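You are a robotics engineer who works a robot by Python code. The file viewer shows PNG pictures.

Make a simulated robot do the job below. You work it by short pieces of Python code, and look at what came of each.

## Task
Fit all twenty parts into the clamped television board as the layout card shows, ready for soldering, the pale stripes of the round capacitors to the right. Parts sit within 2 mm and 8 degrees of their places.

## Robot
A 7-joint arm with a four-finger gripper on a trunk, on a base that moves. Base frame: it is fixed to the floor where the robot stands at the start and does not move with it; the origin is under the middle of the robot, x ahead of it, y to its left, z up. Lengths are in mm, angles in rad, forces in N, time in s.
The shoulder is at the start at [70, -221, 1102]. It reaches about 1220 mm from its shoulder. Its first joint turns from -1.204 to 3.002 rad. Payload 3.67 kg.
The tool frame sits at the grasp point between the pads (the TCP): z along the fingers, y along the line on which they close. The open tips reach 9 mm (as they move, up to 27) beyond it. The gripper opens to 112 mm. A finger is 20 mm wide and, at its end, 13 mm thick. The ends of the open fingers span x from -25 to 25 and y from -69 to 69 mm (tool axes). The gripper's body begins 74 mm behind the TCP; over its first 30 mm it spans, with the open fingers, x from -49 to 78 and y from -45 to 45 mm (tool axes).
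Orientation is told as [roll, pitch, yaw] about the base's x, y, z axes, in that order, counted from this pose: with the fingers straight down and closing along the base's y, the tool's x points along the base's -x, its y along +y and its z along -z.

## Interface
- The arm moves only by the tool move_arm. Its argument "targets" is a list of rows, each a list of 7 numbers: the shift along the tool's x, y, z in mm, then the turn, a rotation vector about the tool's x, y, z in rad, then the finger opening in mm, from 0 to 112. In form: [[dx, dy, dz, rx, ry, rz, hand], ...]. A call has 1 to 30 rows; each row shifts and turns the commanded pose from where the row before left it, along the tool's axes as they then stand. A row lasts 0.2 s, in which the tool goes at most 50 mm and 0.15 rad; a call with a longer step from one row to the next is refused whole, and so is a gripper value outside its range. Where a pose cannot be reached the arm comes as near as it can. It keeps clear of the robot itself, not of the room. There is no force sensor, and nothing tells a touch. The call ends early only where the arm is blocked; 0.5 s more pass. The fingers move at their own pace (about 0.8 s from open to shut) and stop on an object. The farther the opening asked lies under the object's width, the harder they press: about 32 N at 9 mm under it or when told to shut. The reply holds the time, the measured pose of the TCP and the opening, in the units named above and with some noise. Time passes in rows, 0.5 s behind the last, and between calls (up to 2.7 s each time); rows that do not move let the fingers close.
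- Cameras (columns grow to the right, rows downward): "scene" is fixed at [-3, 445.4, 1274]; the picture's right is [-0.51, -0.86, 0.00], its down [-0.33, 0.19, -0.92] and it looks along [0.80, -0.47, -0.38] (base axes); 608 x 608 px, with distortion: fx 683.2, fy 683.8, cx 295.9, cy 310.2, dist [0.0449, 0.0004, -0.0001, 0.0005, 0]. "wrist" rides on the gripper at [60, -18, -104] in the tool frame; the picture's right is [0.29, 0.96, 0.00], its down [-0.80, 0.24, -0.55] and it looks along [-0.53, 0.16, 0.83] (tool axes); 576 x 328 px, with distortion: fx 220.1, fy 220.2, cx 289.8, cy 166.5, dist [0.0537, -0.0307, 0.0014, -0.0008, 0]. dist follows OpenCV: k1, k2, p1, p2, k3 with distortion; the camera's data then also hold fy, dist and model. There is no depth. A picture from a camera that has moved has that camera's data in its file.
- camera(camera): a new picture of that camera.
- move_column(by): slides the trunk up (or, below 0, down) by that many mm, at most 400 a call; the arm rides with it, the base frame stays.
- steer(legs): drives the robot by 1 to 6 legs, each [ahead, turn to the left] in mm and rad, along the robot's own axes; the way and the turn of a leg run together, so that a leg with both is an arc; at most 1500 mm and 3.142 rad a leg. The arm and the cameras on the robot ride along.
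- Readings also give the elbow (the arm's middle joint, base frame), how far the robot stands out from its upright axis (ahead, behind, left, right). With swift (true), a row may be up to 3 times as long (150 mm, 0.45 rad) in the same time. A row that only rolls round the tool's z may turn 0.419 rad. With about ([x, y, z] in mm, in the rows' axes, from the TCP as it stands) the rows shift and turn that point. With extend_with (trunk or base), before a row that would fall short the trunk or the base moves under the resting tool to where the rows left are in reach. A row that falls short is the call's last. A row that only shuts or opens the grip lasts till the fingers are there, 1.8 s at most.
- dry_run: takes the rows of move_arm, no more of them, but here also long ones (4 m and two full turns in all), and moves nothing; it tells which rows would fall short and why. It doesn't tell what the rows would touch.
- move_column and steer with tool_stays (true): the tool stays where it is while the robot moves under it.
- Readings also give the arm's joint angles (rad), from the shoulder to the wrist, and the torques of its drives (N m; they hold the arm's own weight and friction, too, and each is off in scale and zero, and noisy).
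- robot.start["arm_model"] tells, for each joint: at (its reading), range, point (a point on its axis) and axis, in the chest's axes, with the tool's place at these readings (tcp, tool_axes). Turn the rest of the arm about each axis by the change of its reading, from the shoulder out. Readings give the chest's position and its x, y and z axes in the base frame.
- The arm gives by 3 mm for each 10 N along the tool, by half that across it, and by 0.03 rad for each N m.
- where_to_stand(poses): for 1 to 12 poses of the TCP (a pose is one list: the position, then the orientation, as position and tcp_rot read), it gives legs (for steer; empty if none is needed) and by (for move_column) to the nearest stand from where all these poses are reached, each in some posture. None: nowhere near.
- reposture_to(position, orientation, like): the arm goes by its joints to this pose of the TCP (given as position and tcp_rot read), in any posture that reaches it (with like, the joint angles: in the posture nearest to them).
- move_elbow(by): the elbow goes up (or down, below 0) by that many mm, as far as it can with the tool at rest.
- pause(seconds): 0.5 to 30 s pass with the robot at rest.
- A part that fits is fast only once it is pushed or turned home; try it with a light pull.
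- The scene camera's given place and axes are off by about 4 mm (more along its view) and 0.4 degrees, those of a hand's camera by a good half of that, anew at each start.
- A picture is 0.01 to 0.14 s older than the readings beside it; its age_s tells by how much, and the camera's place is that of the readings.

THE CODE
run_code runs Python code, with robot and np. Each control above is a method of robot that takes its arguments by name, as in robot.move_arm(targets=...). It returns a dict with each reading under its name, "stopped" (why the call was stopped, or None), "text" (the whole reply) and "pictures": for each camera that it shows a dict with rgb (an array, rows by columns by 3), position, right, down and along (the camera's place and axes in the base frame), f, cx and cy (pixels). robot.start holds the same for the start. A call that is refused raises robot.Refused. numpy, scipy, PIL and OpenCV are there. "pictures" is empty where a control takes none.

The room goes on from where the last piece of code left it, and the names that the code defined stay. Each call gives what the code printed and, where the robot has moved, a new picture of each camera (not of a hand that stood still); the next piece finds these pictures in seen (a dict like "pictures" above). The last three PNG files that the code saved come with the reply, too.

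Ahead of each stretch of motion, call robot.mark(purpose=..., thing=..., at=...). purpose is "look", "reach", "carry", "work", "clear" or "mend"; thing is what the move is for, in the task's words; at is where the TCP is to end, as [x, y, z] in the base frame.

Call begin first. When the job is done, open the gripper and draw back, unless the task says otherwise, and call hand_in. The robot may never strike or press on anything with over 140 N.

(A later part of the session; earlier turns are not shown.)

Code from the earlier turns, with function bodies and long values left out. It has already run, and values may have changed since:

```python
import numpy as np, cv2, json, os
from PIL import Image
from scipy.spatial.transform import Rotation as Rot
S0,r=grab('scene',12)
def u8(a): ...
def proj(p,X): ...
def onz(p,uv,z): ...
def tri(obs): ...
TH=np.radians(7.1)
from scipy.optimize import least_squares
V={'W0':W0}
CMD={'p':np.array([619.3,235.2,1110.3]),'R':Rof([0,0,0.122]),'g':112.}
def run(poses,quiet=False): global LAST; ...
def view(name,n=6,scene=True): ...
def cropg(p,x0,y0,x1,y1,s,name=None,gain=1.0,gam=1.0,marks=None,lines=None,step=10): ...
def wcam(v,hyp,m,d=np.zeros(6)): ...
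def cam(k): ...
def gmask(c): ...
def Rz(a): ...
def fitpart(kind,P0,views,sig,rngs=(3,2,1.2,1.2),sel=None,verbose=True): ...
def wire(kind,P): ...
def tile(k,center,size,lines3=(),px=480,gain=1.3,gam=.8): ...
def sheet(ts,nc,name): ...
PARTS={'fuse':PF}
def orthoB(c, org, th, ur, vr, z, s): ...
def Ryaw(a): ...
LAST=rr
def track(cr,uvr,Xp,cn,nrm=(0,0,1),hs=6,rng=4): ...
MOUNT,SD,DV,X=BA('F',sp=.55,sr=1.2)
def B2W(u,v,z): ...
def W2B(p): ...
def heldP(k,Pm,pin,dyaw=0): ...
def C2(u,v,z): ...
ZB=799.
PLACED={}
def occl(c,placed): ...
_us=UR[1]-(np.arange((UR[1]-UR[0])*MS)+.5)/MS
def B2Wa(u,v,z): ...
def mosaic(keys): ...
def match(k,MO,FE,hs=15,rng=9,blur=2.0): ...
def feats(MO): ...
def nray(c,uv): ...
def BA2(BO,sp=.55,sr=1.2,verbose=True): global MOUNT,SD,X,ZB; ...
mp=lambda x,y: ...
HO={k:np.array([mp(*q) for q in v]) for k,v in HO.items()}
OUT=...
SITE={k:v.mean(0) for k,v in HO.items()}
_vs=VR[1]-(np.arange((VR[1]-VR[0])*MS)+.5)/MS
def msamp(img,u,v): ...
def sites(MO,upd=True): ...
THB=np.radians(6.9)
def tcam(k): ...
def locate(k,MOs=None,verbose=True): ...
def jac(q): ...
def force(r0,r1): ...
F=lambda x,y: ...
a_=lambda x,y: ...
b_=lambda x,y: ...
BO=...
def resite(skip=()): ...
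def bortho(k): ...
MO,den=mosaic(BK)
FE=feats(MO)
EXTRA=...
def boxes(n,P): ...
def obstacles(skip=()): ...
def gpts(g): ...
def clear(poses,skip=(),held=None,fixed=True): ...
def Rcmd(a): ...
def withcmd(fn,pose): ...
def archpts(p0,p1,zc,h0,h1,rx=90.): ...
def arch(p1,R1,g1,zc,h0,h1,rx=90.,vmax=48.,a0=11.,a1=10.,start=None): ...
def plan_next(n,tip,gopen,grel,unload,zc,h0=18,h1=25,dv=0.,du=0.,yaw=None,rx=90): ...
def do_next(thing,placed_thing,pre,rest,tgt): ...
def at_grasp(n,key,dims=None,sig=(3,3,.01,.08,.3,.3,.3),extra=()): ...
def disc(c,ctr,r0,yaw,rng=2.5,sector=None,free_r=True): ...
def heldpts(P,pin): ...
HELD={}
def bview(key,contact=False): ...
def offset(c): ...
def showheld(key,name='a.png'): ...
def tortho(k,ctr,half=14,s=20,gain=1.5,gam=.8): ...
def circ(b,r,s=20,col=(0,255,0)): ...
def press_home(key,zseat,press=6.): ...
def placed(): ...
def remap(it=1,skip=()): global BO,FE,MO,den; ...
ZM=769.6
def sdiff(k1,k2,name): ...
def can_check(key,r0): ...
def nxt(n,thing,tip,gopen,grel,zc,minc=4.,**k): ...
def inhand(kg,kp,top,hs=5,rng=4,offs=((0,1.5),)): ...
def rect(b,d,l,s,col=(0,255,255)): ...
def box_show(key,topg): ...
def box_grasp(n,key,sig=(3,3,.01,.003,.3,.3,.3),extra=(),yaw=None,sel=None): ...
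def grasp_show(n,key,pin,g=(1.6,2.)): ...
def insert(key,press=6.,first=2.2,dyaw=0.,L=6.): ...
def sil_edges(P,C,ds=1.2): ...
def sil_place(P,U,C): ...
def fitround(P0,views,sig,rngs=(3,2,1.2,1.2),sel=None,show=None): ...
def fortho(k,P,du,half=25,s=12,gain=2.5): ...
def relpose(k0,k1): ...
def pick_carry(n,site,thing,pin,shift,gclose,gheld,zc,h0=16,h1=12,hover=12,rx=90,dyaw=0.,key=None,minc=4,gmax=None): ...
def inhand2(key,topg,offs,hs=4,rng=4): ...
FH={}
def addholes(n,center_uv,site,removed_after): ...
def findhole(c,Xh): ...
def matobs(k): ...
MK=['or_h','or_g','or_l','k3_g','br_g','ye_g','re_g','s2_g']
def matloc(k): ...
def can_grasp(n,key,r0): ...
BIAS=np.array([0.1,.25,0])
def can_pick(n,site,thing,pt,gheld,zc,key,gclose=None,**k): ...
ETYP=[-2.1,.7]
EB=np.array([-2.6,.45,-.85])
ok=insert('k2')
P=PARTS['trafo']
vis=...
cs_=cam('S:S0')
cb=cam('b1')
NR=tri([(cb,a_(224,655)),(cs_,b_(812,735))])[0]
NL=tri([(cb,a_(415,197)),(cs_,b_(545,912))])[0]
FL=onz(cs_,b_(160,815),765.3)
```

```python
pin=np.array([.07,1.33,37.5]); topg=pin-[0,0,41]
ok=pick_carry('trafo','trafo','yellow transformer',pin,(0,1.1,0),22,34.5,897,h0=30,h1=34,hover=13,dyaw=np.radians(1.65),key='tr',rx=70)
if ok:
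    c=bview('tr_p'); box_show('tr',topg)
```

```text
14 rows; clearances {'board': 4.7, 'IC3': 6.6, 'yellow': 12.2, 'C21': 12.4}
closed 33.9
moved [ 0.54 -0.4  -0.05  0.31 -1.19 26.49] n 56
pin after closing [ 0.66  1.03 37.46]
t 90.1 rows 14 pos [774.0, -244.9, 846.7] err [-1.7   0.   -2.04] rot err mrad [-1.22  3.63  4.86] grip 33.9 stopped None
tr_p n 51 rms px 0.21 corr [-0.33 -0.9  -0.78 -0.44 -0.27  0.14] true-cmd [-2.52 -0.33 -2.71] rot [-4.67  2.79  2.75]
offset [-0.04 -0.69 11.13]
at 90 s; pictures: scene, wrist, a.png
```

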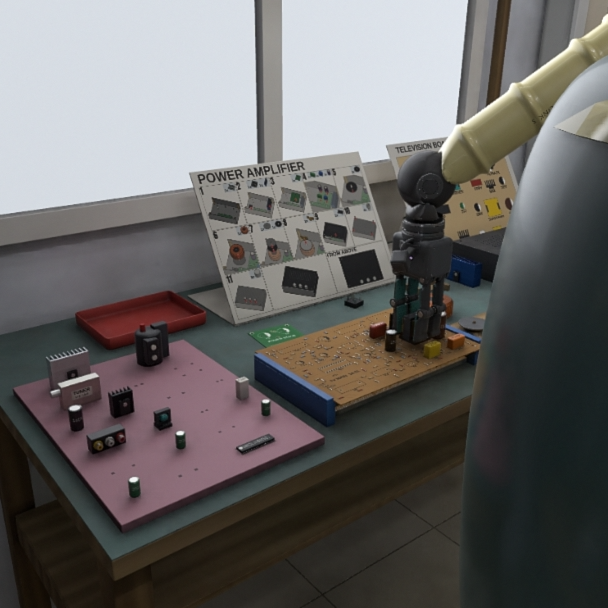

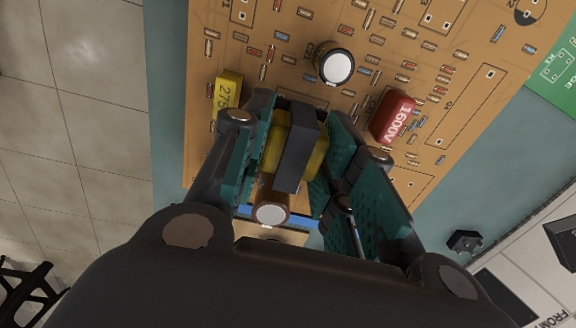

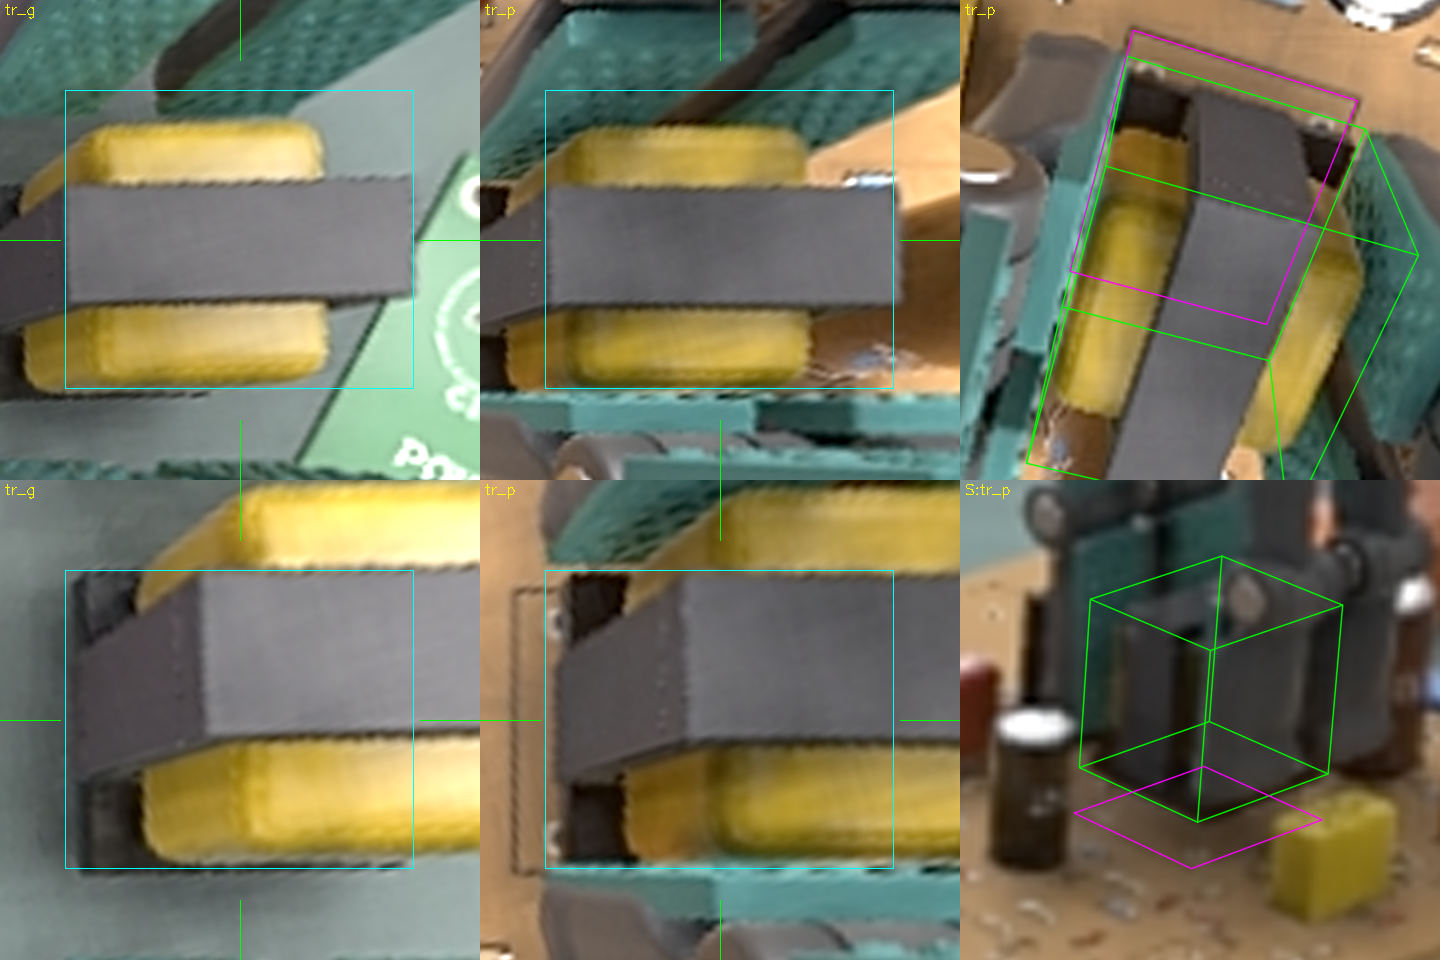

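```python
HELD['pin'][:2]=[0.,.45]; print(offset(cam('tr_p')))
ok=insert('tr',dyaw=-.002); print(ok)
P=PARTS['fly']
vis=[k for k in MK if np.dot(P[:3]-cam(k)['position'],cam(k)['along'])>40 and (lambda u:0<u[0]<570 and 0<u[1]<320 and not gmask(cam(k))[int(u[1]),int(u[0])])(proj(cam(k),P[:3]+[0,0,30]))]; print(vis)
Pc=np.r_[B2W(231,268,ZM),THB,40,40,60]
sheet([tile(k,P[:3]+[0,0,30],110,wire('cyl',Pc),px=480,gain=2.5) for k in ['S:k2_p','k3_g','s2_g','k2_g','or_h','W1']],3,'a.png')
```

```text
[-0.62 -1.35 11.14]
tr_e0 n 53 rms px 0.15 corr [ 0.26 -0.2   0.3   0.12  0.15 -0.37] true-cmd [-2.44  1.07  3.94] rot [-0.22  0.45 -5.25]
entered: offset [0.22 1.35 7.14] force [-2.53 -3.06 12.05]
tr_e1 n 53 rms px 0.15 corr [ 0.22 -0.21  0.32 -0.37 -0.04 -0.34] true-cmd [-2.47  2.14  3.96] rot [ 0.45  0.18 -5.16]
entered: offset [0.21 1.33 7.16] force [-1.31 -0.45 13.39]
tr_e2 n 48 rms px 0.18 corr [-0.76  0.15  0.09  0.11  1.5  -0.33] true-cmd [-2.2   1.14  2.71] rot [ 1.05 -5.07  1.44]
entered: offset [ 0.45 -0.78  5.91] force [ 2.27 -0.1   8.17]
tr_e3 n 50 rms px 0.18 corr [-0.75  0.15  0.01 -0.42  0.14  1.09] true-cmd [-1.66  0.25  2.35] rot [-0.37 -4.03  1.34]
entered: offset [ 0.48 -0.75  5.55] force [ 0.11 -2.96  8.28]
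NOT IN - stopping
False
['or_h', 'or_g', 'or_l', 'k3_g', 's2_g', 'k2_g']
at 93 s; pictures: scene, wrist, a.png
```

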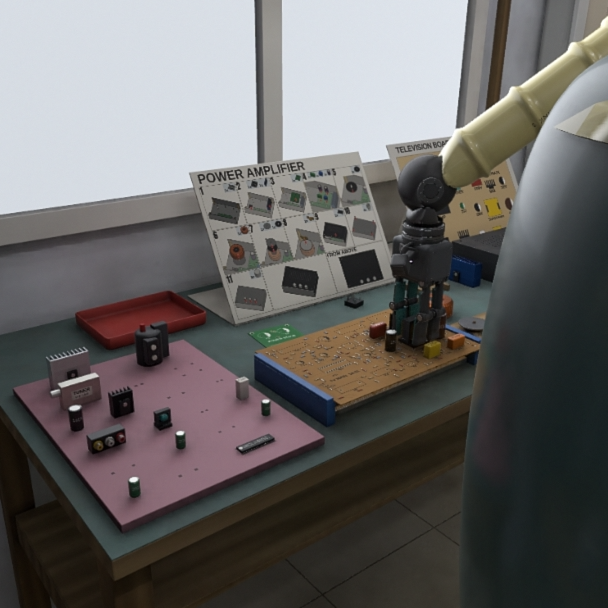

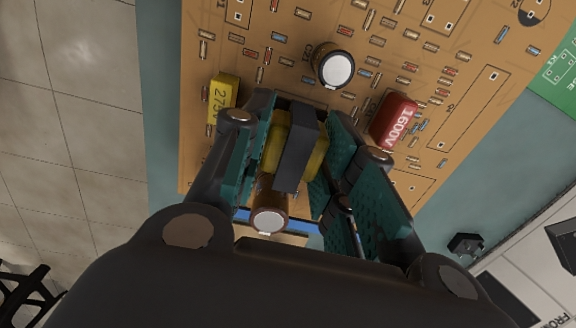

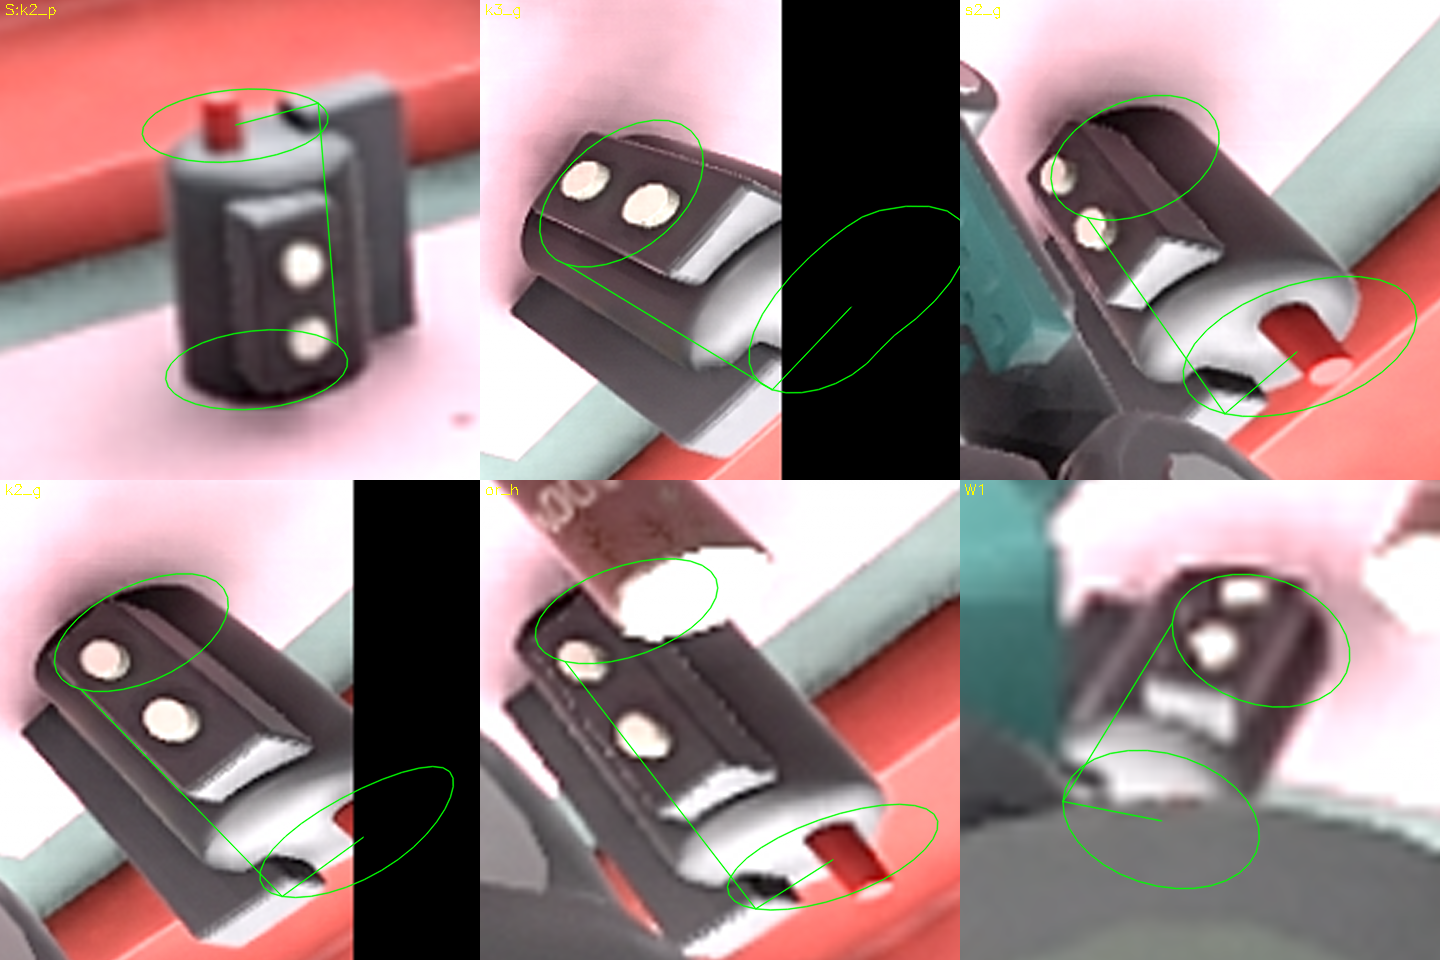

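```python
c=cam('tr_e3'); o=offset(c); ok=press_home('tr',c['t'][2]-o[2],7.); print(ok)
showheld('tr_s')
```

```text
tr_s n 50 rms px 0.22 corr [ 0.13 -0.27  0.65 -0.12 -0.19  2.04] true-cmd [-1.51  0.24  8.2 ] rot [-0.12 -1.89  0.96]
pressed: offset [ 0.55 -0.75  1.2 ] force [-0.35 -6.45 23.55] grip 33.9
False
at 94 s; pictures: scene, wrist, a.png
```

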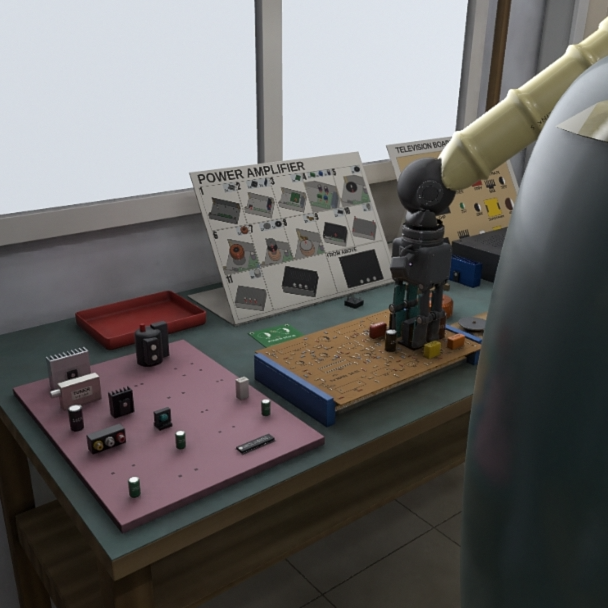

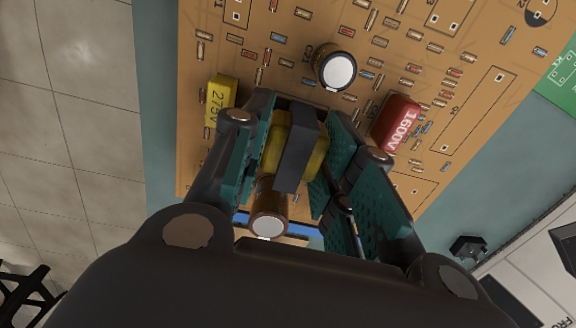

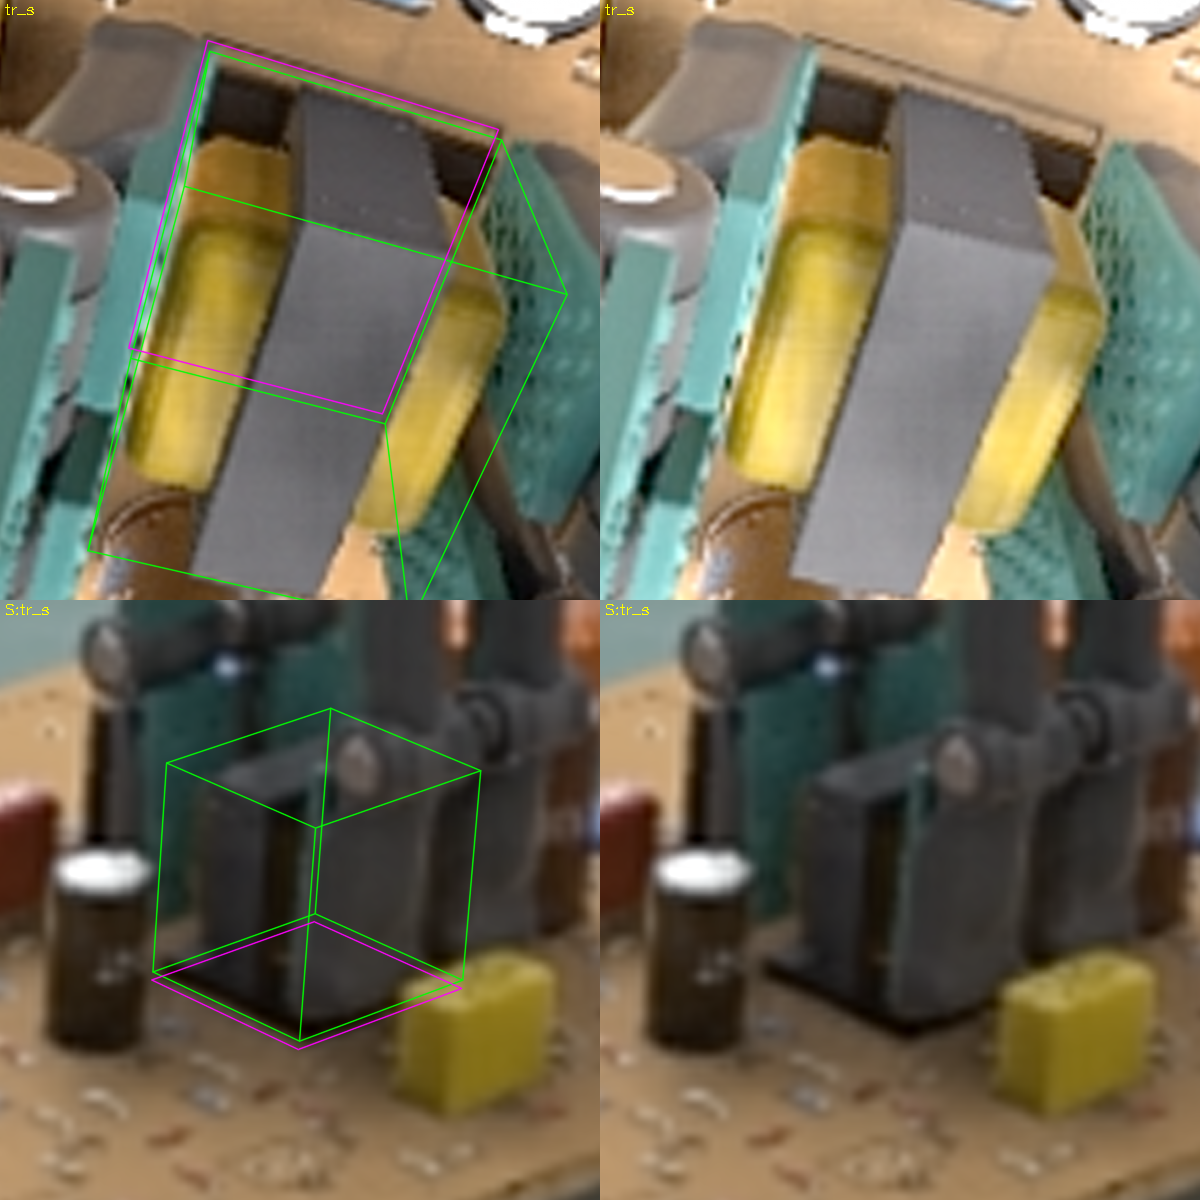

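```python
placed(); BA2(BO)
def tilepix(k,center,size,px,x,y):
    c=cam(k); uv=proj(c,center); hs=int(np.clip(size/2*c['f']/np.dot(np.array(center)-c['position'],c['along']),8,160)); s=px/(2*hs)
    return np.array([(x+.5)/s-.5+int(uv[0])-hs,(y+.5)/s-.5+int(uv[1])-hs])
ce=PARTS['fly'][:3]+[0,0,30]
Q=fitpart('cyl',np.r_[B2W(229,264,ZM),THB,42,42,52],['k3_g','s2_g','k2_g','S:k2_p','or_h'],[3,3,.05,.01,2,.1,2],sel=lambda U:(U[:,5]==1)&(U[:,2]>.15)&(U[:,2]<.85),rngs=(4,2.5,1.5,1.2)); print(W2B(Q[:3]))
sheet([tile(k,ce,100,wire('cyl',Q),px=700,gain=2.5) for k in ['S:k2_p','k3_g','s2_g','k2_g']],2,'a.png')
print({n:W2B(X[n]) for n in ('knobU','knobL','flyred')})
cropg(S0,475,140,512,182,28,'b.png')
```

```text
n 976 rms 0.48 mount [ 0.98 -1.87  1.1   0.96 -5.15  1.01] +- [0.2  0.18 0.57 0.81 0.9  0.78] tips [ 8.96 26.18] scene [ 0.15 -5.95  0.27 -5.11 -1.87 -2.74] ZB 797.44 +- 0.61
  xyz [985.08 132.59 769.6 ] yaw 6.9 dims [41.67 42.   52.  ] rms 0.27 n [46, 28, 52, 56, 56]
[229.38 263.25 769.6 ]
{'knobU': array([198.91, 269.52, 808.06]), 'knobL': array([198.96, 269.64, 790.11]), 'flyred': array([223.59, 274.18, 839.99])}
at 94 s; pictures: a.png, b.png
```

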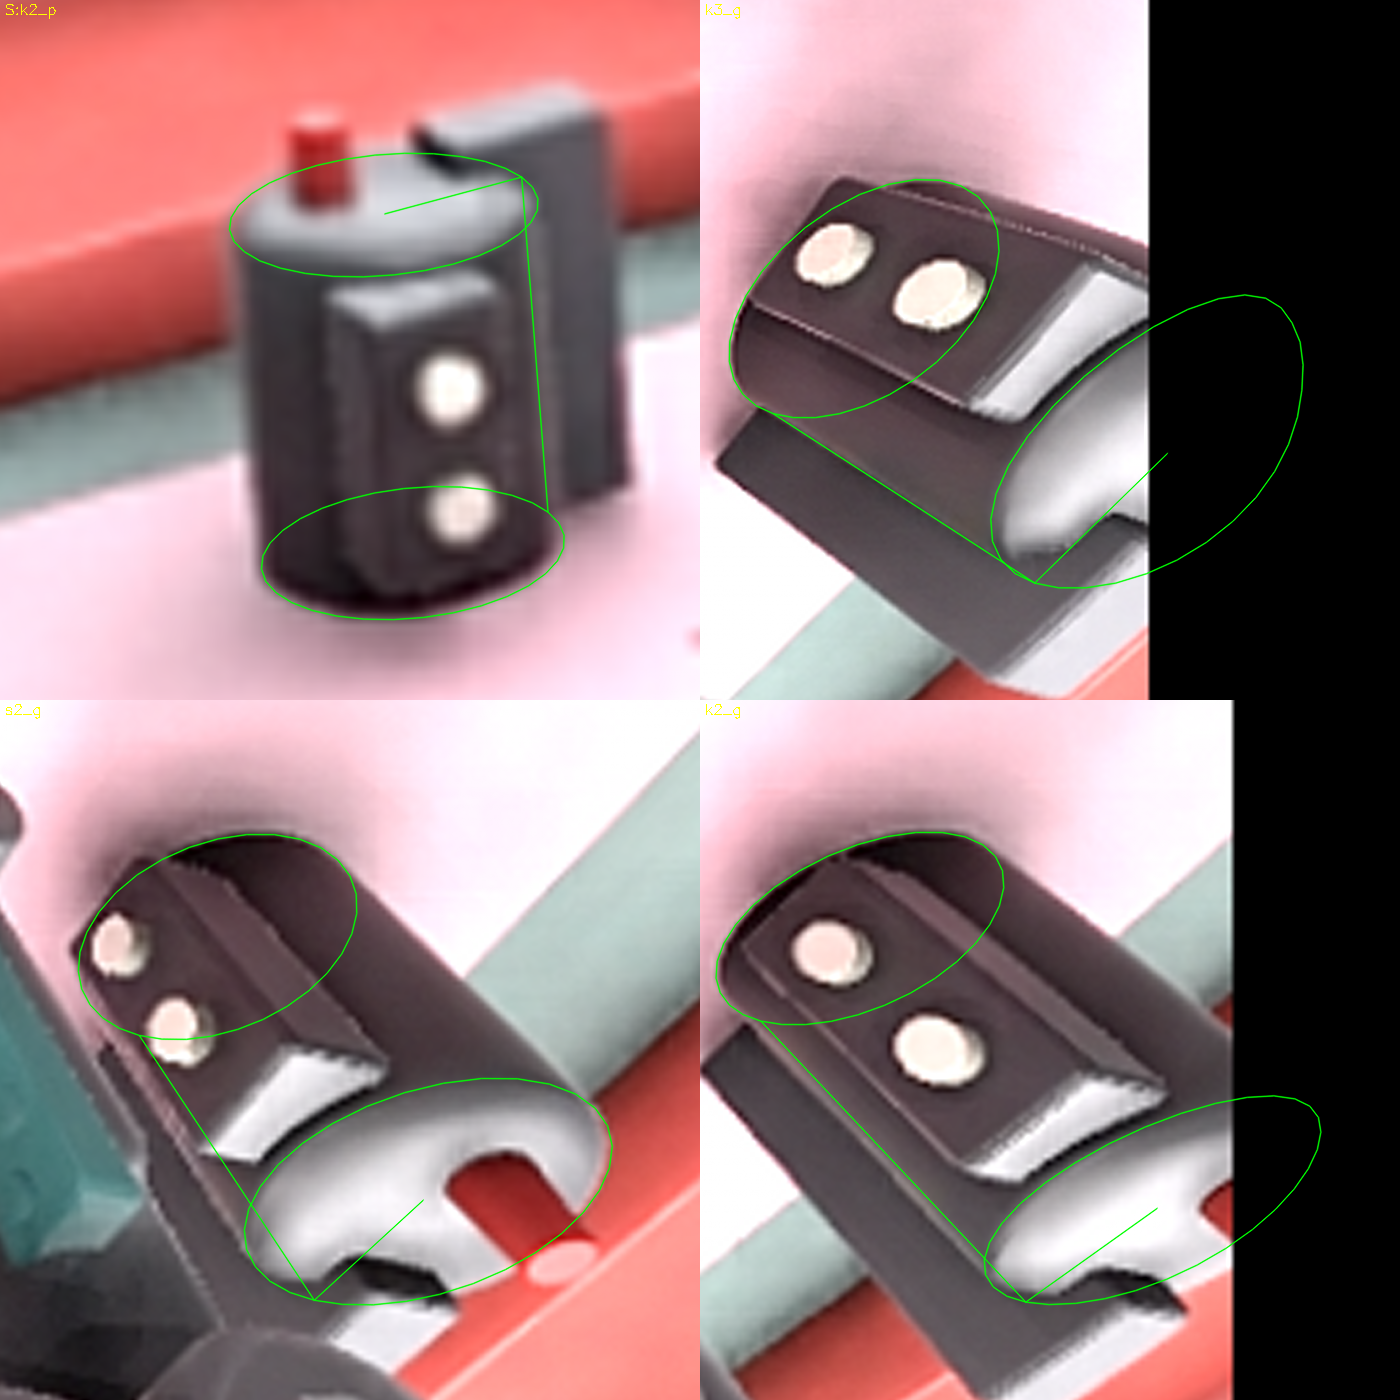

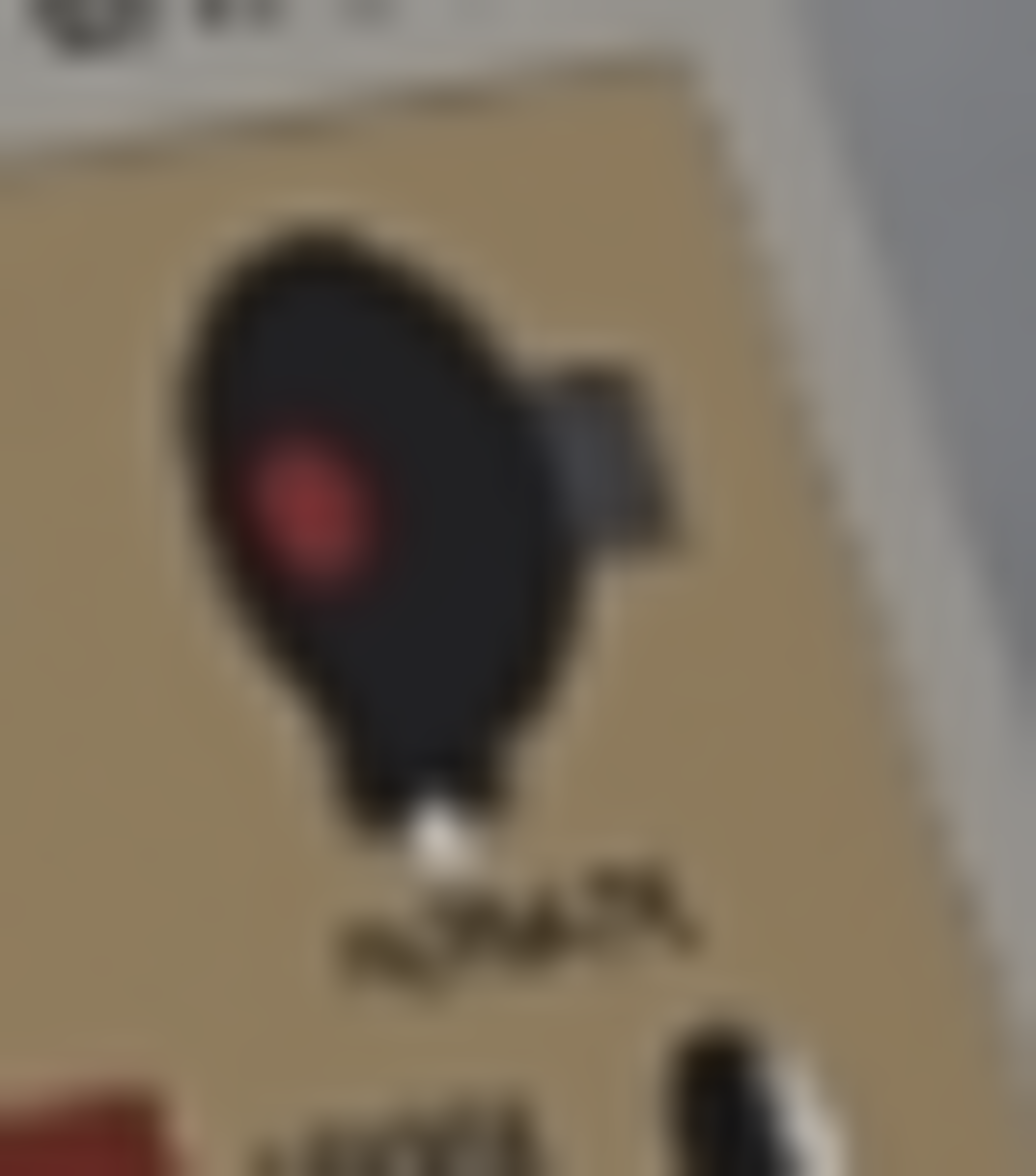

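```python
tp=lambda k,x,y:(cam(k),tilepix(k,ce,100,700,x,y)); c0_=W2B(Q[:3])
for n,o in dict(blockFL=[tp('k3_g',390,265),tp('s2_g',285,347),tp('k2_g',378,375)],blockFR=[tp('k3_g',275,407),tp('s2_g',203,452),tp('k2_g',258,465)],
  coreBot=[tp('k3_g',17,466),tp('k2_g',2,370),tp('S:k2_p',630,483)],coreTopFR=[tp('k3_g',290,675),tp('S:k2_p',606,108)],coreTopFL=[tp('s2_g',362,585),tp('k2_g',412,588),tp('S:k2_p',440,142)],
  knobU=[tp('k3_g',232,294),tp('s2_g',175,326),tp('k2_g',233,349),tp('S:k2_p',452,388)],knobL=[tp('k3_g',130,256),tp('s2_g',116,242),tp('k2_g',127,251),tp('S:k2_p',463,510)],red=[tp('s2_g',563,563),tp('S:k2_p',319,122)]).items():
    Xq,rs=tri(o); print(n,W2B(Xq)-c0_,np.abs(rs).max())
```

```text
blockFL [-28.02  14.45  48.8 ] 1.28
blockFR [-26.21  -3.68  48.17] 2.13
coreBot [ -4.53 -32.01   2.76] 0.48
coreTopFR [ -7.99 -30.88  62.24] 1.04
coreTopFL [-10.61  -5.98  62.69] 3.94
knobU [-31.56   6.4   38.47] 1.17
knobL [-30.7    6.05  19.92] 0.9
red [-3.12  9.72 69.4 ] 0.04
at 94 s; pictures: none, as the robot has not moved
```

```python
PARTS['fly']=np.r_[Q[:2],ZM,THB,42,42,54]; EXTRA['fly']=[(-24,6,6,8,19,48.5),(-1,-22,0,13,21,63),(-3,10,54,8,8,70)]
def insert(key,press=6.,first=2.6,dyaw=0.,L=6.):
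    c=cam(key+'_p'); off=offset(c)-BIAS; rf=LAST; HELD['rf']=rf; R_=Rz(dyaw)@CMD['R']; g=CMD['g']; seat=c['t']-Rz(TH)@off
    e=c['t']-CMD['p']; e2=np.r_[-.85+.45*e[0],.1*e[1]+.9*ETYP[1],-1.]; pc=seat-e2; z0=CMD['p'][2]; z1=pc[2]+first
    robot.mark(purpose='carry',thing=HELD['thing'],at=seat.tolist())
    run([(np.r_[pc[:2],z0+(z1-z0)*f],R_,g) for f in (.2,.62,1.)],quiet=True)
    c=bview(key+'_e0',True); o=offset(c); F=force(rf,LAST)[0]; print('entered: offset',o,'force',F)
    if o[2]<L-.6 and F[2]<6.5: return press_home(key,c['t'][2]-o[2],press)
    print('NOT IN - stopping'); return False
def retry(key,i,d,lift=4.):
    robot.mark(purpose='mend',thing=HELD['thing'],at=(CMD['p']+EB).tolist()); p0=CMD['p'].copy(); p1=p0+Rz(TH)@[d[0],d[1],0]; R_=CMD['R']; g=CMD['g']
    run([((p0+p1)/2+[0,0,lift],R_,g),(p1+[0,0,lift*.8],R_,g),(p1,R_,g)],quiet=True)
    c=bview(key+'_e%d'%i,True); o=offset(c); F=force(HELD['rf'],LAST)[0]; print('entered: offset',o,'force',F); return c,o,F
ETYP=[-2.1,.75]
if nxt('fly','flyback',34.7,66,41,915,h0=28,h1=34,du=-3.25,dv=6,minc=3):
    view('fl_g'); c=matloc('fl_g'); pin=c['Rt'].T@(PARTS['fly'][:3]-c['t']); print(pin,c['t']-CMD['p'])
    L=wire('cyl',PARTS['fly'])+[w for b in boxes('fly',PARTS['fly'])[1:] for w in wire('box',np.r_[b[0]-[0,0,b[2][2]],b[1],2*b[2]])]
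    sheet([tile('fl_g',ce,100,L,px=700,gain=2.5),tile('fl_g',ce,100,px=700,gain=3),tile('S:fl_g',ce,130,L,px=700,gain=2)],2,'a.png')
```

```text
16 rows; clearances {'trafo': 2.2, 'IC3': 4.3, 'fly': 7.4, 'yellow': 7.7, 'fuse': 11.2, 'C21': 13.7, 'board': 14.1}
released, opening 40.5
t 97.8 rows 16 pos [981.1, 139.0, 825.7] err [-2.33  1.85 -1.44] rot err mrad [0.53 5.85 0.86] grip 65.7 stopped None
matloc ['h_blk30', 'h_blk31', 'h_brown1', 'h_sink20'] [-1.37 -0.32 -0.42  0.15 -0.1  -0.23]
[-6.58  4.97 55.84] [-3.82  1.44 -1.68]
at 98 s; pictures: scene, wrist, a.png
```

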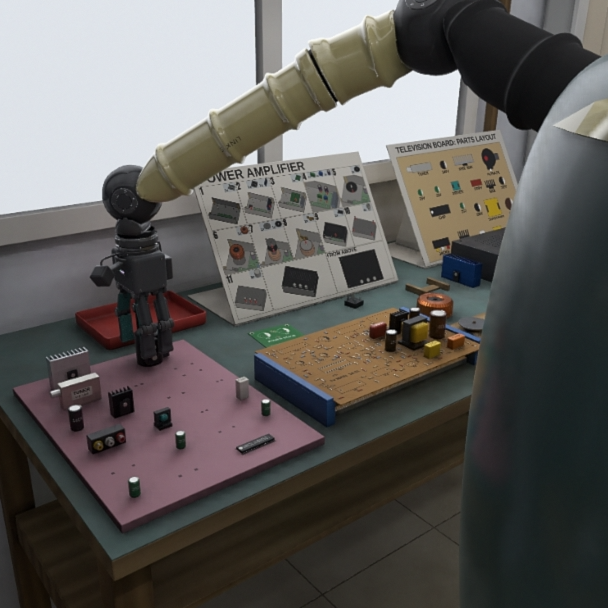

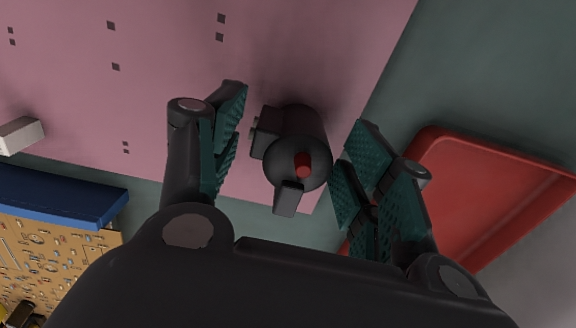

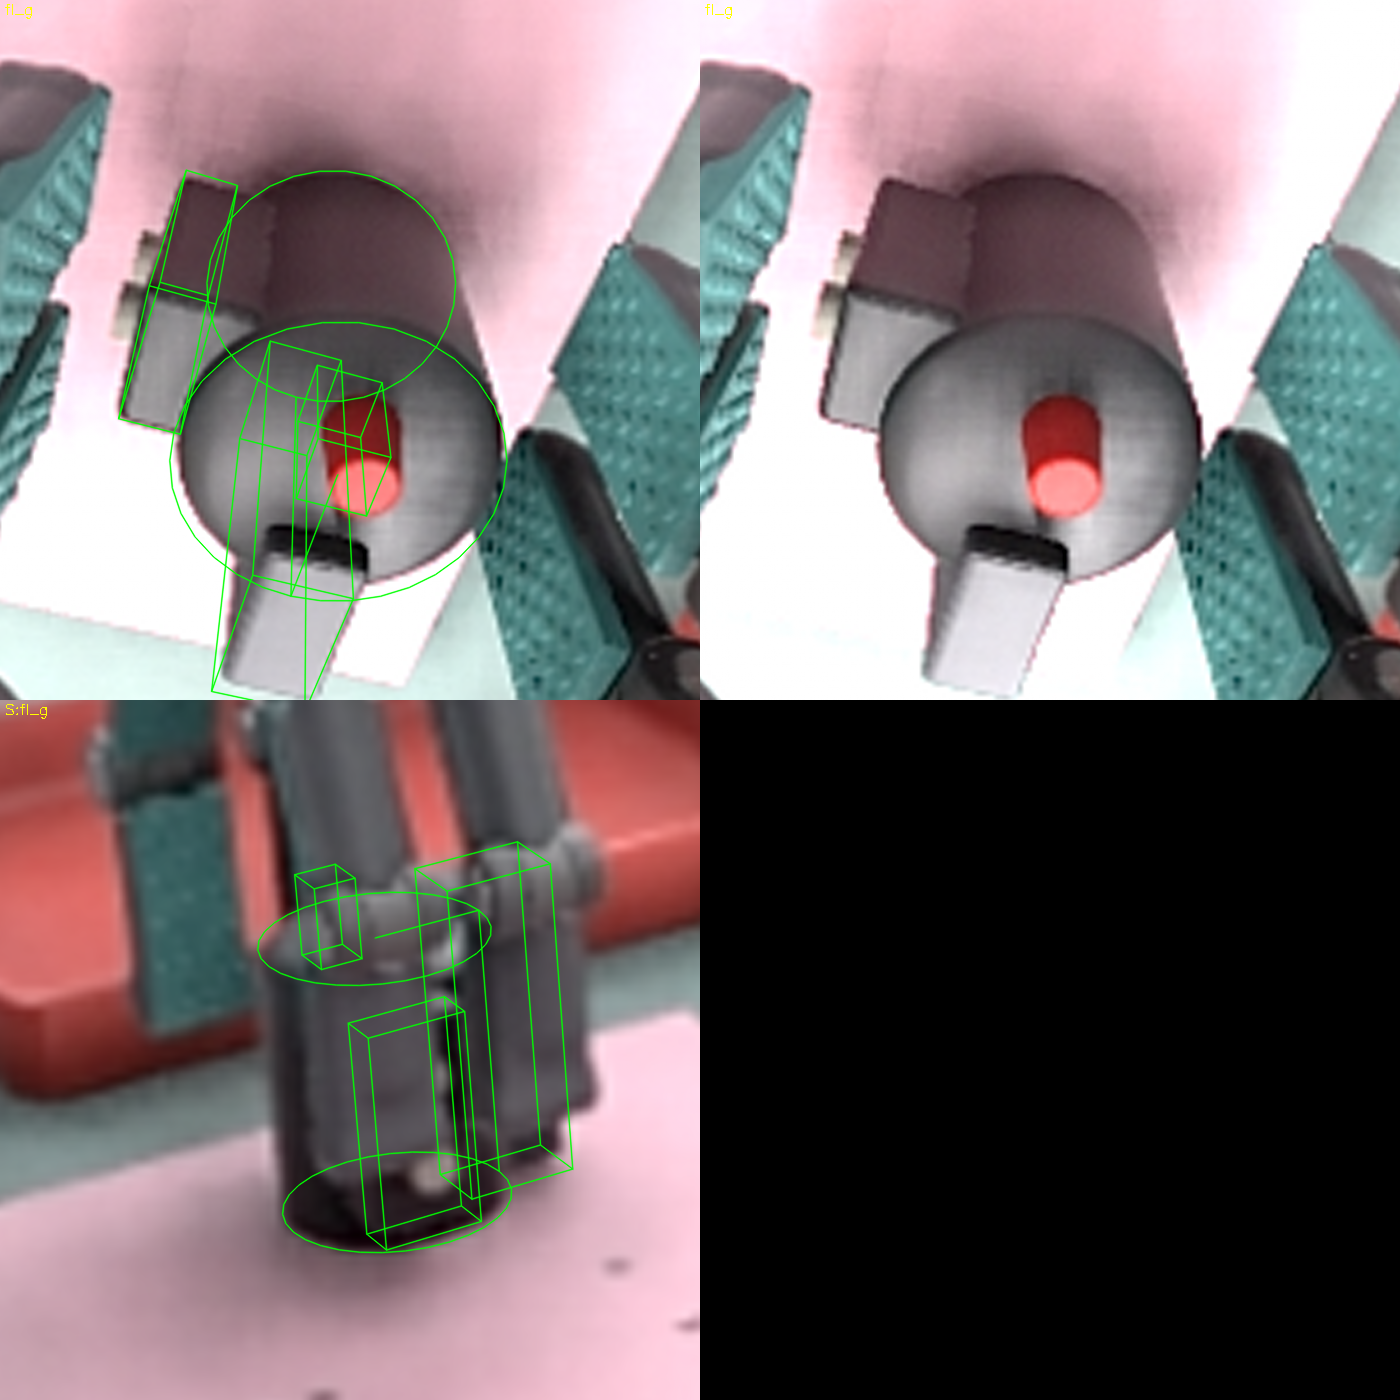

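```python
Q2=fitpart('cyl',np.r_[PARTS['fly'][:3],THB,42,42,48],['fl_g'],[2,2,.01,.01,.3,.1,.01],sel=lambda U:((U[:,5]==1)&(U[:,2]>.15)&(U[:,1]+U[:,0]>0))|((U[:,2]==0)&(U[:,0]>-.15)),rngs=(2.5,1.5,1.2)); c=cam('fl_g'); print(c['Rt'].T@(Q2[:3]-c['t']))
FLYC=PARTS['fly'][:3].copy(); pinc=c['Rt'].T@(FLYC-c['t']); pin=pinc+[-2,1.5,0]
ok=pick_carry('fly','fly','flyback',pin,(0.2,1.5,0),36,48.5,905,h0=26,h1=20,hover=14,key='fl',rx=80)
if ok:
    c=bview('fl_p')
    a,_=orthoB(cam('S:fl_p'),B2W(195,255,0),TH,(-60,60),(-70,70),ZM,8); Image.fromarray(u8(a*1.4)).save('b.png')
    showheld('fl_p')
```

```text
xyz [985.33 132.61 769.6 ] yaw 6.9 dims [42. 42. 48.] rms 0.11 n [47]
[-6.58  5.23 55.84]
15 rows; clearances {'mat': 1.8, 'board': 5.7, 'IC3': 10.2, 'C23': 12.9}
closed 49.7
moved [ 2.11 -0.2   1.1  -0.54 -4.85  1.47] n 66
pin after closing [-8.07  4.12 56.98]
t 102.1 rows 15 pos [875.7, -259.1, 869.2] err [-3.63  0.65 -0.06] rot err mrad [2.52 6.09 0.87] grip 49.6 stopped None
fl_p n 14 rms px 0.27 corr [ 0.19  0.23 -0.56  0.   -0.09 -0.22] true-cmd [-3.11  0.82 -0.94] rot [ 1.02  4.47 -2.29]
at 102 s; pictures: scene, wrist, b.png, a.png
```

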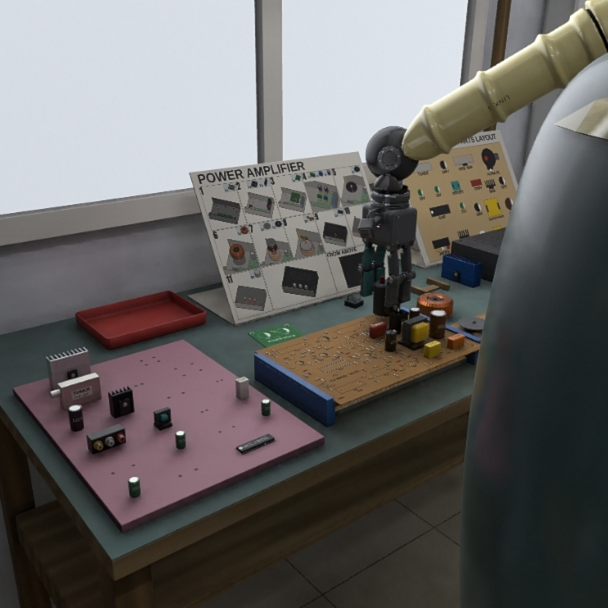

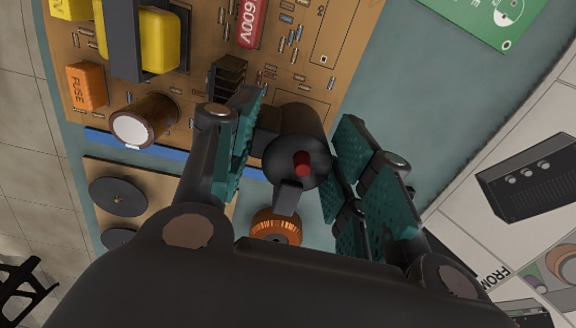

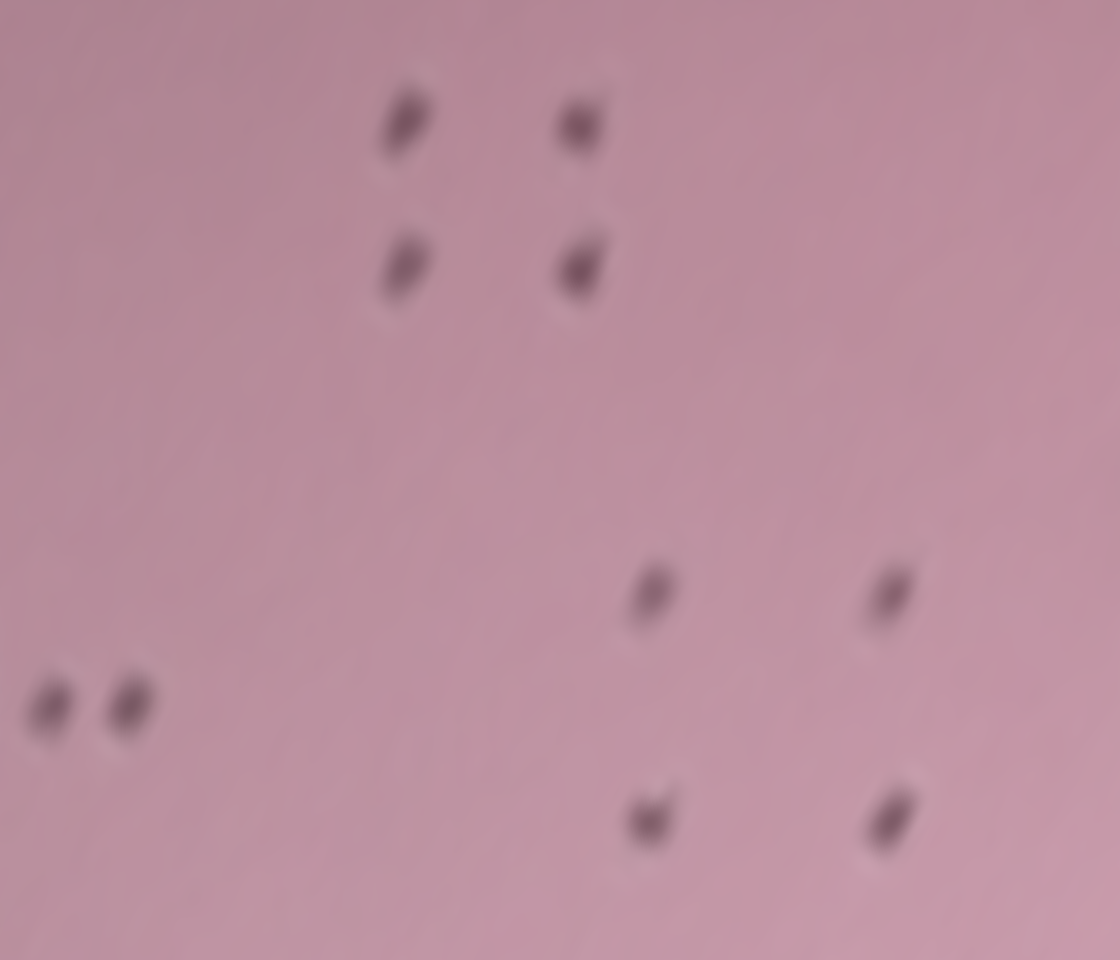

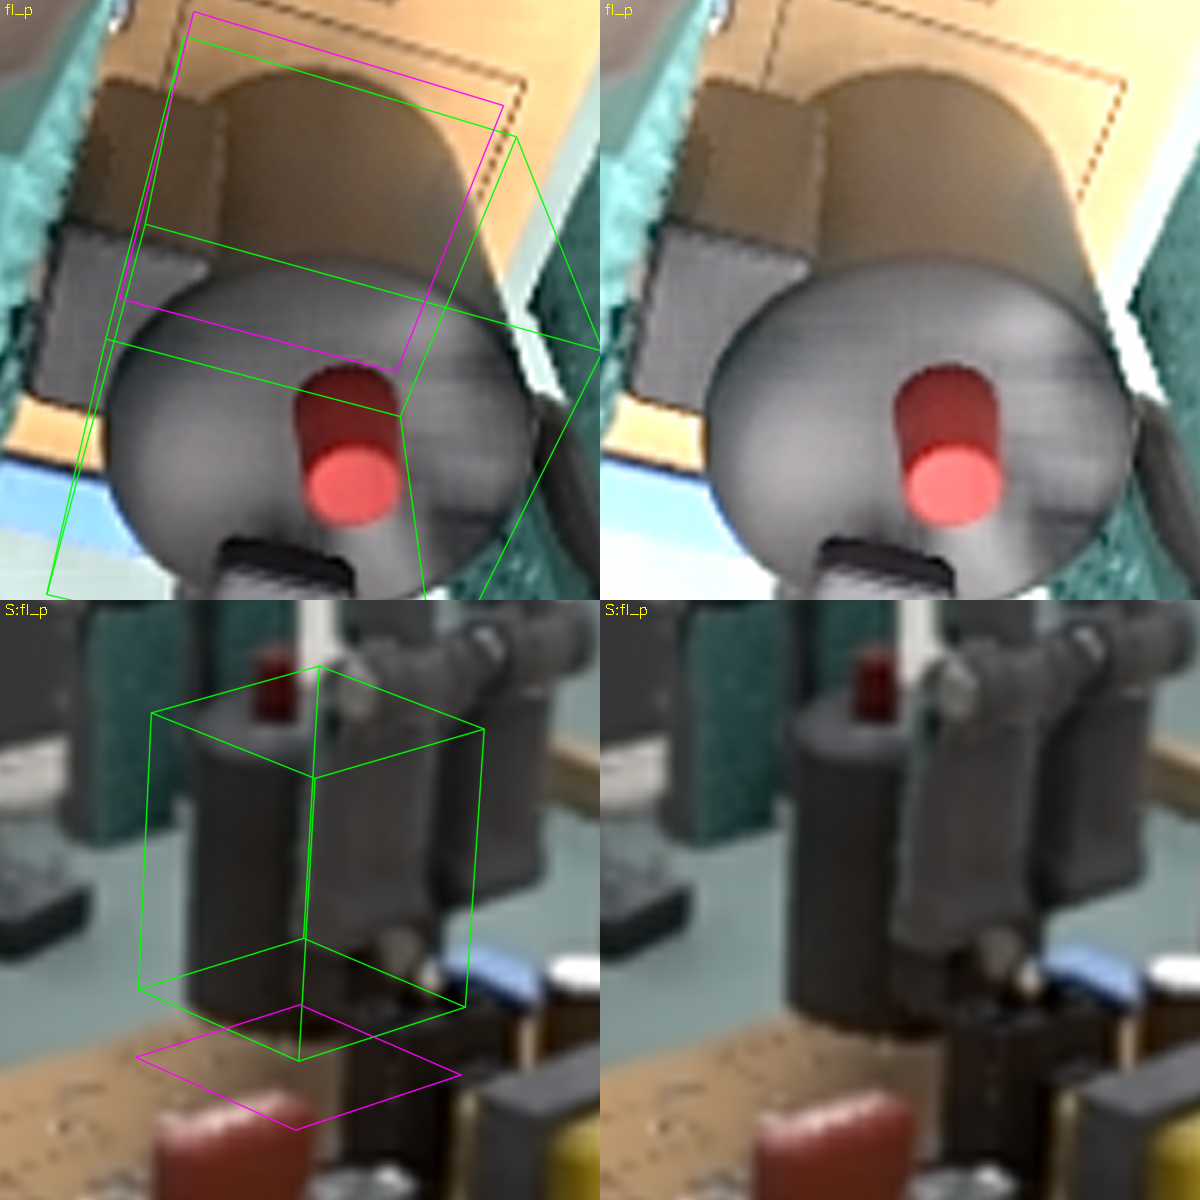

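```python
def scene_hole(c,Xh):
    u=proj(c,Xh); g=c['rgb'][...,0]
    for _ in range(2):
        x0,y0=int(round(u[0])),int(round(u[1])); w=g[y0-2:y0+3,x0-2:x0+3]; d=np.clip(np.percentile(g[y0-4:y0+5,x0-4:x0+5],60)-w-3,0,None); yy,xx=np.mgrid[-2:3,-2:3]; u=np.array([x0+(d*xx).sum()/d.sum(),y0+(d*yy).sum()/d.sum()])
    return onz(c,u,ZM)
cs_=cam('S:fl_p'); cg=cam('fl_g'); cg['mk']=gmask(cg); dd=[]
for n,(Xh,_) in FH.items():
    if n[:4] in('brow','sink','blk3','traf'):
        a=W2B(scene_hole(cs_,Xh)); u=findhole(cg,Xh); b=None if u is None else W2B(onz(cg,u,ZM)); print(n,a[:2],None if b is None else (b-a)[:2],None if 'h_'+n not in X else (W2B(X['h_'+n])-a))
fh=np.array([W2B(scene_hole(cs_,B2W(230.4+a,263.3+b,ZM))) for a in(9,-9) for b in (11,-11)]); print(fh,fh.mean(0),'cyl in fl_g',W2B(Q2[:3]))
c=cam('fl_p'); Ph=heldP('fl_p',HELD['P'],HELD['pin']-[-2,1.5,0])
V['fl_p']['g']=V['fl_p']['g']
Q3=fitpart('cyl',np.r_[Ph[:4],42,42,48],['fl_p'],[2,2,.01,.01,.1,.1,.01],sel=lambda U:((U[:,5]==1)&(U[:,2]>.15)&(U[:,1]+U[:,0]>0))|((U[:,2]==0)&(U[:,0]>-.15)),rngs=(2.5,1.5,1.2)); print('axis foot in tool',c['Rt'].T@(Q3[:3]-c['t']))
p0=np.array([-6.58,5.23,55.84]); dzz=HELD['pin'][2]-55.84
for nm,o in dict(red=(9.7,0,-69.4),coreL=(-11.5,0,-63),coreEnd=(-31,0,-62),block=(14.5,-21,-48.5)).items():
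    Xq=p0+o; uv,q=track(tcam('fl_g'),proj(tcam('fl_g'),Xq),Xq,tcam('fl_p'),hs=9 if nm!='block' else 5,rng=5); print(nm,onz(tcam('fl_p'),uv,Xq[2]+dzz)-o,q)
```

```text
trafo0 [180.7  243.38] None [-0.85  0.14 -0.01]
trafo1 [180.51 213.65] None [-0.93  0.14  0.07]
trafo2 [152.21 243.6 ] None [-0.21 -0.11 -0.  ]
trafo3 [152.44 213.58] None [-0.64  0.11  0.  ]
blk30 [103.23 212.66] [-0.66 -0.22] None
blk31 [103.1  205.06] [-0.63 -0.04] None
brown0 [166.44 318.58] None None
brown1 [166.78 308.62] None None
sink20 [103.73 295.99] None None
sink21 [103.54 272.08] None None
[[239.76 274.32 769.6 ]
 [239.3  252.42 769.6 ]
 [221.71 274.32 769.6 ]
 [221.54 252.3  769.6 ]] [230.58 263.34 769.6 ] cyl in fl_g [229.63 263.25 769.6 ]
  xyz [ 880.96 -264.75  811.33] yaw 6.8 dims [42.01 42.   48.  ] rms 0.2 n [47]
axis foot in tool [-6.42  4.28 56.97]
red [-6.35  4.69 56.98] 0.9223575625669521
coreL [-6.26  4.56 56.98] 0.9754101843194599
coreEnd [-11.67   9.19  56.98] 0.5186538090186559
block [-6.33  5.63 56.98] 0.9585468946459815
at 102 s; pictures: none, as the robot has not moved
```

```python
HELD['pin']=np.array([-6.4,4.35,56.98]); HELD['P'][4:6]=[42,42]; HELD['kind']='cyl'
def locate(k,verbose=True):
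    DV[k]=np.zeros(6)
    for it in range(2):
        o=match(k,MO,FE,rng=9 if it==0 else 5)
        if len(o)<35: o={**match(k,MO,FE,hs=8,rng=7 if it==0 else 4,blur=1.6),**o}
        ids=list(o); Xw=np.array([B2W(_us[FE[i][0]],_vs[FE[i][1]],ZB) for i in ids]); uv=np.array([o[i] for i in ids])
        sg=np.r_[[.8]*3,[1.3]*3] if not V[k].get('contact') else np.r_[[1.]*3,[1.5]*3]
        s=least_squares(lambda d:np.r_[((proj(wcam(V[k],'F',MOUNT,d),Xw)-uv)/.3).ravel(),d/sg],DV[k],loss='soft_l1'); DV[k]=s.x
    c=cam(k)
    if verbose: print(k,'n',len(ids),'rms px %.2f'%(np.sqrt(np.mean(s.fun[:-6]**2))*.3),'true-cmd',c['t']-V[k]['cmd']['p'],'rot',Rot.from_matrix(c['Rt']@Ryaw(THB).T).as_rotvec()*1e3)
    return c
c=locate('fl_p'); print(offset(c))
def outl(s_):
    d=OUT[s_]; L=[(wire('box' if len(d)==2 else 'cyl',np.r_[B2W(*SITE[s_],ZB),THB,d[0],d[-1],1])[0],(255,0,255))]
    return L+[(wire('box',np.r_[B2W(*h,ZB),THB,2.2,2.2,1])[0],(0,255,0)) for h in HO.get(s_,[])]
sheet([tile('fl_p',B2W(75,-90,ZB),90,outl('fly')+outl('wide'),px=900,gain=1.4)],1,'a.png')
```

```text
fl_p n 21 rms px 0.26 true-cmd [-3.16  0.87 -0.57] rot [ 1.05  4.49 -1.81]
[-0.43  2.49 14.25]
at 102 s; pictures: a.png
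```

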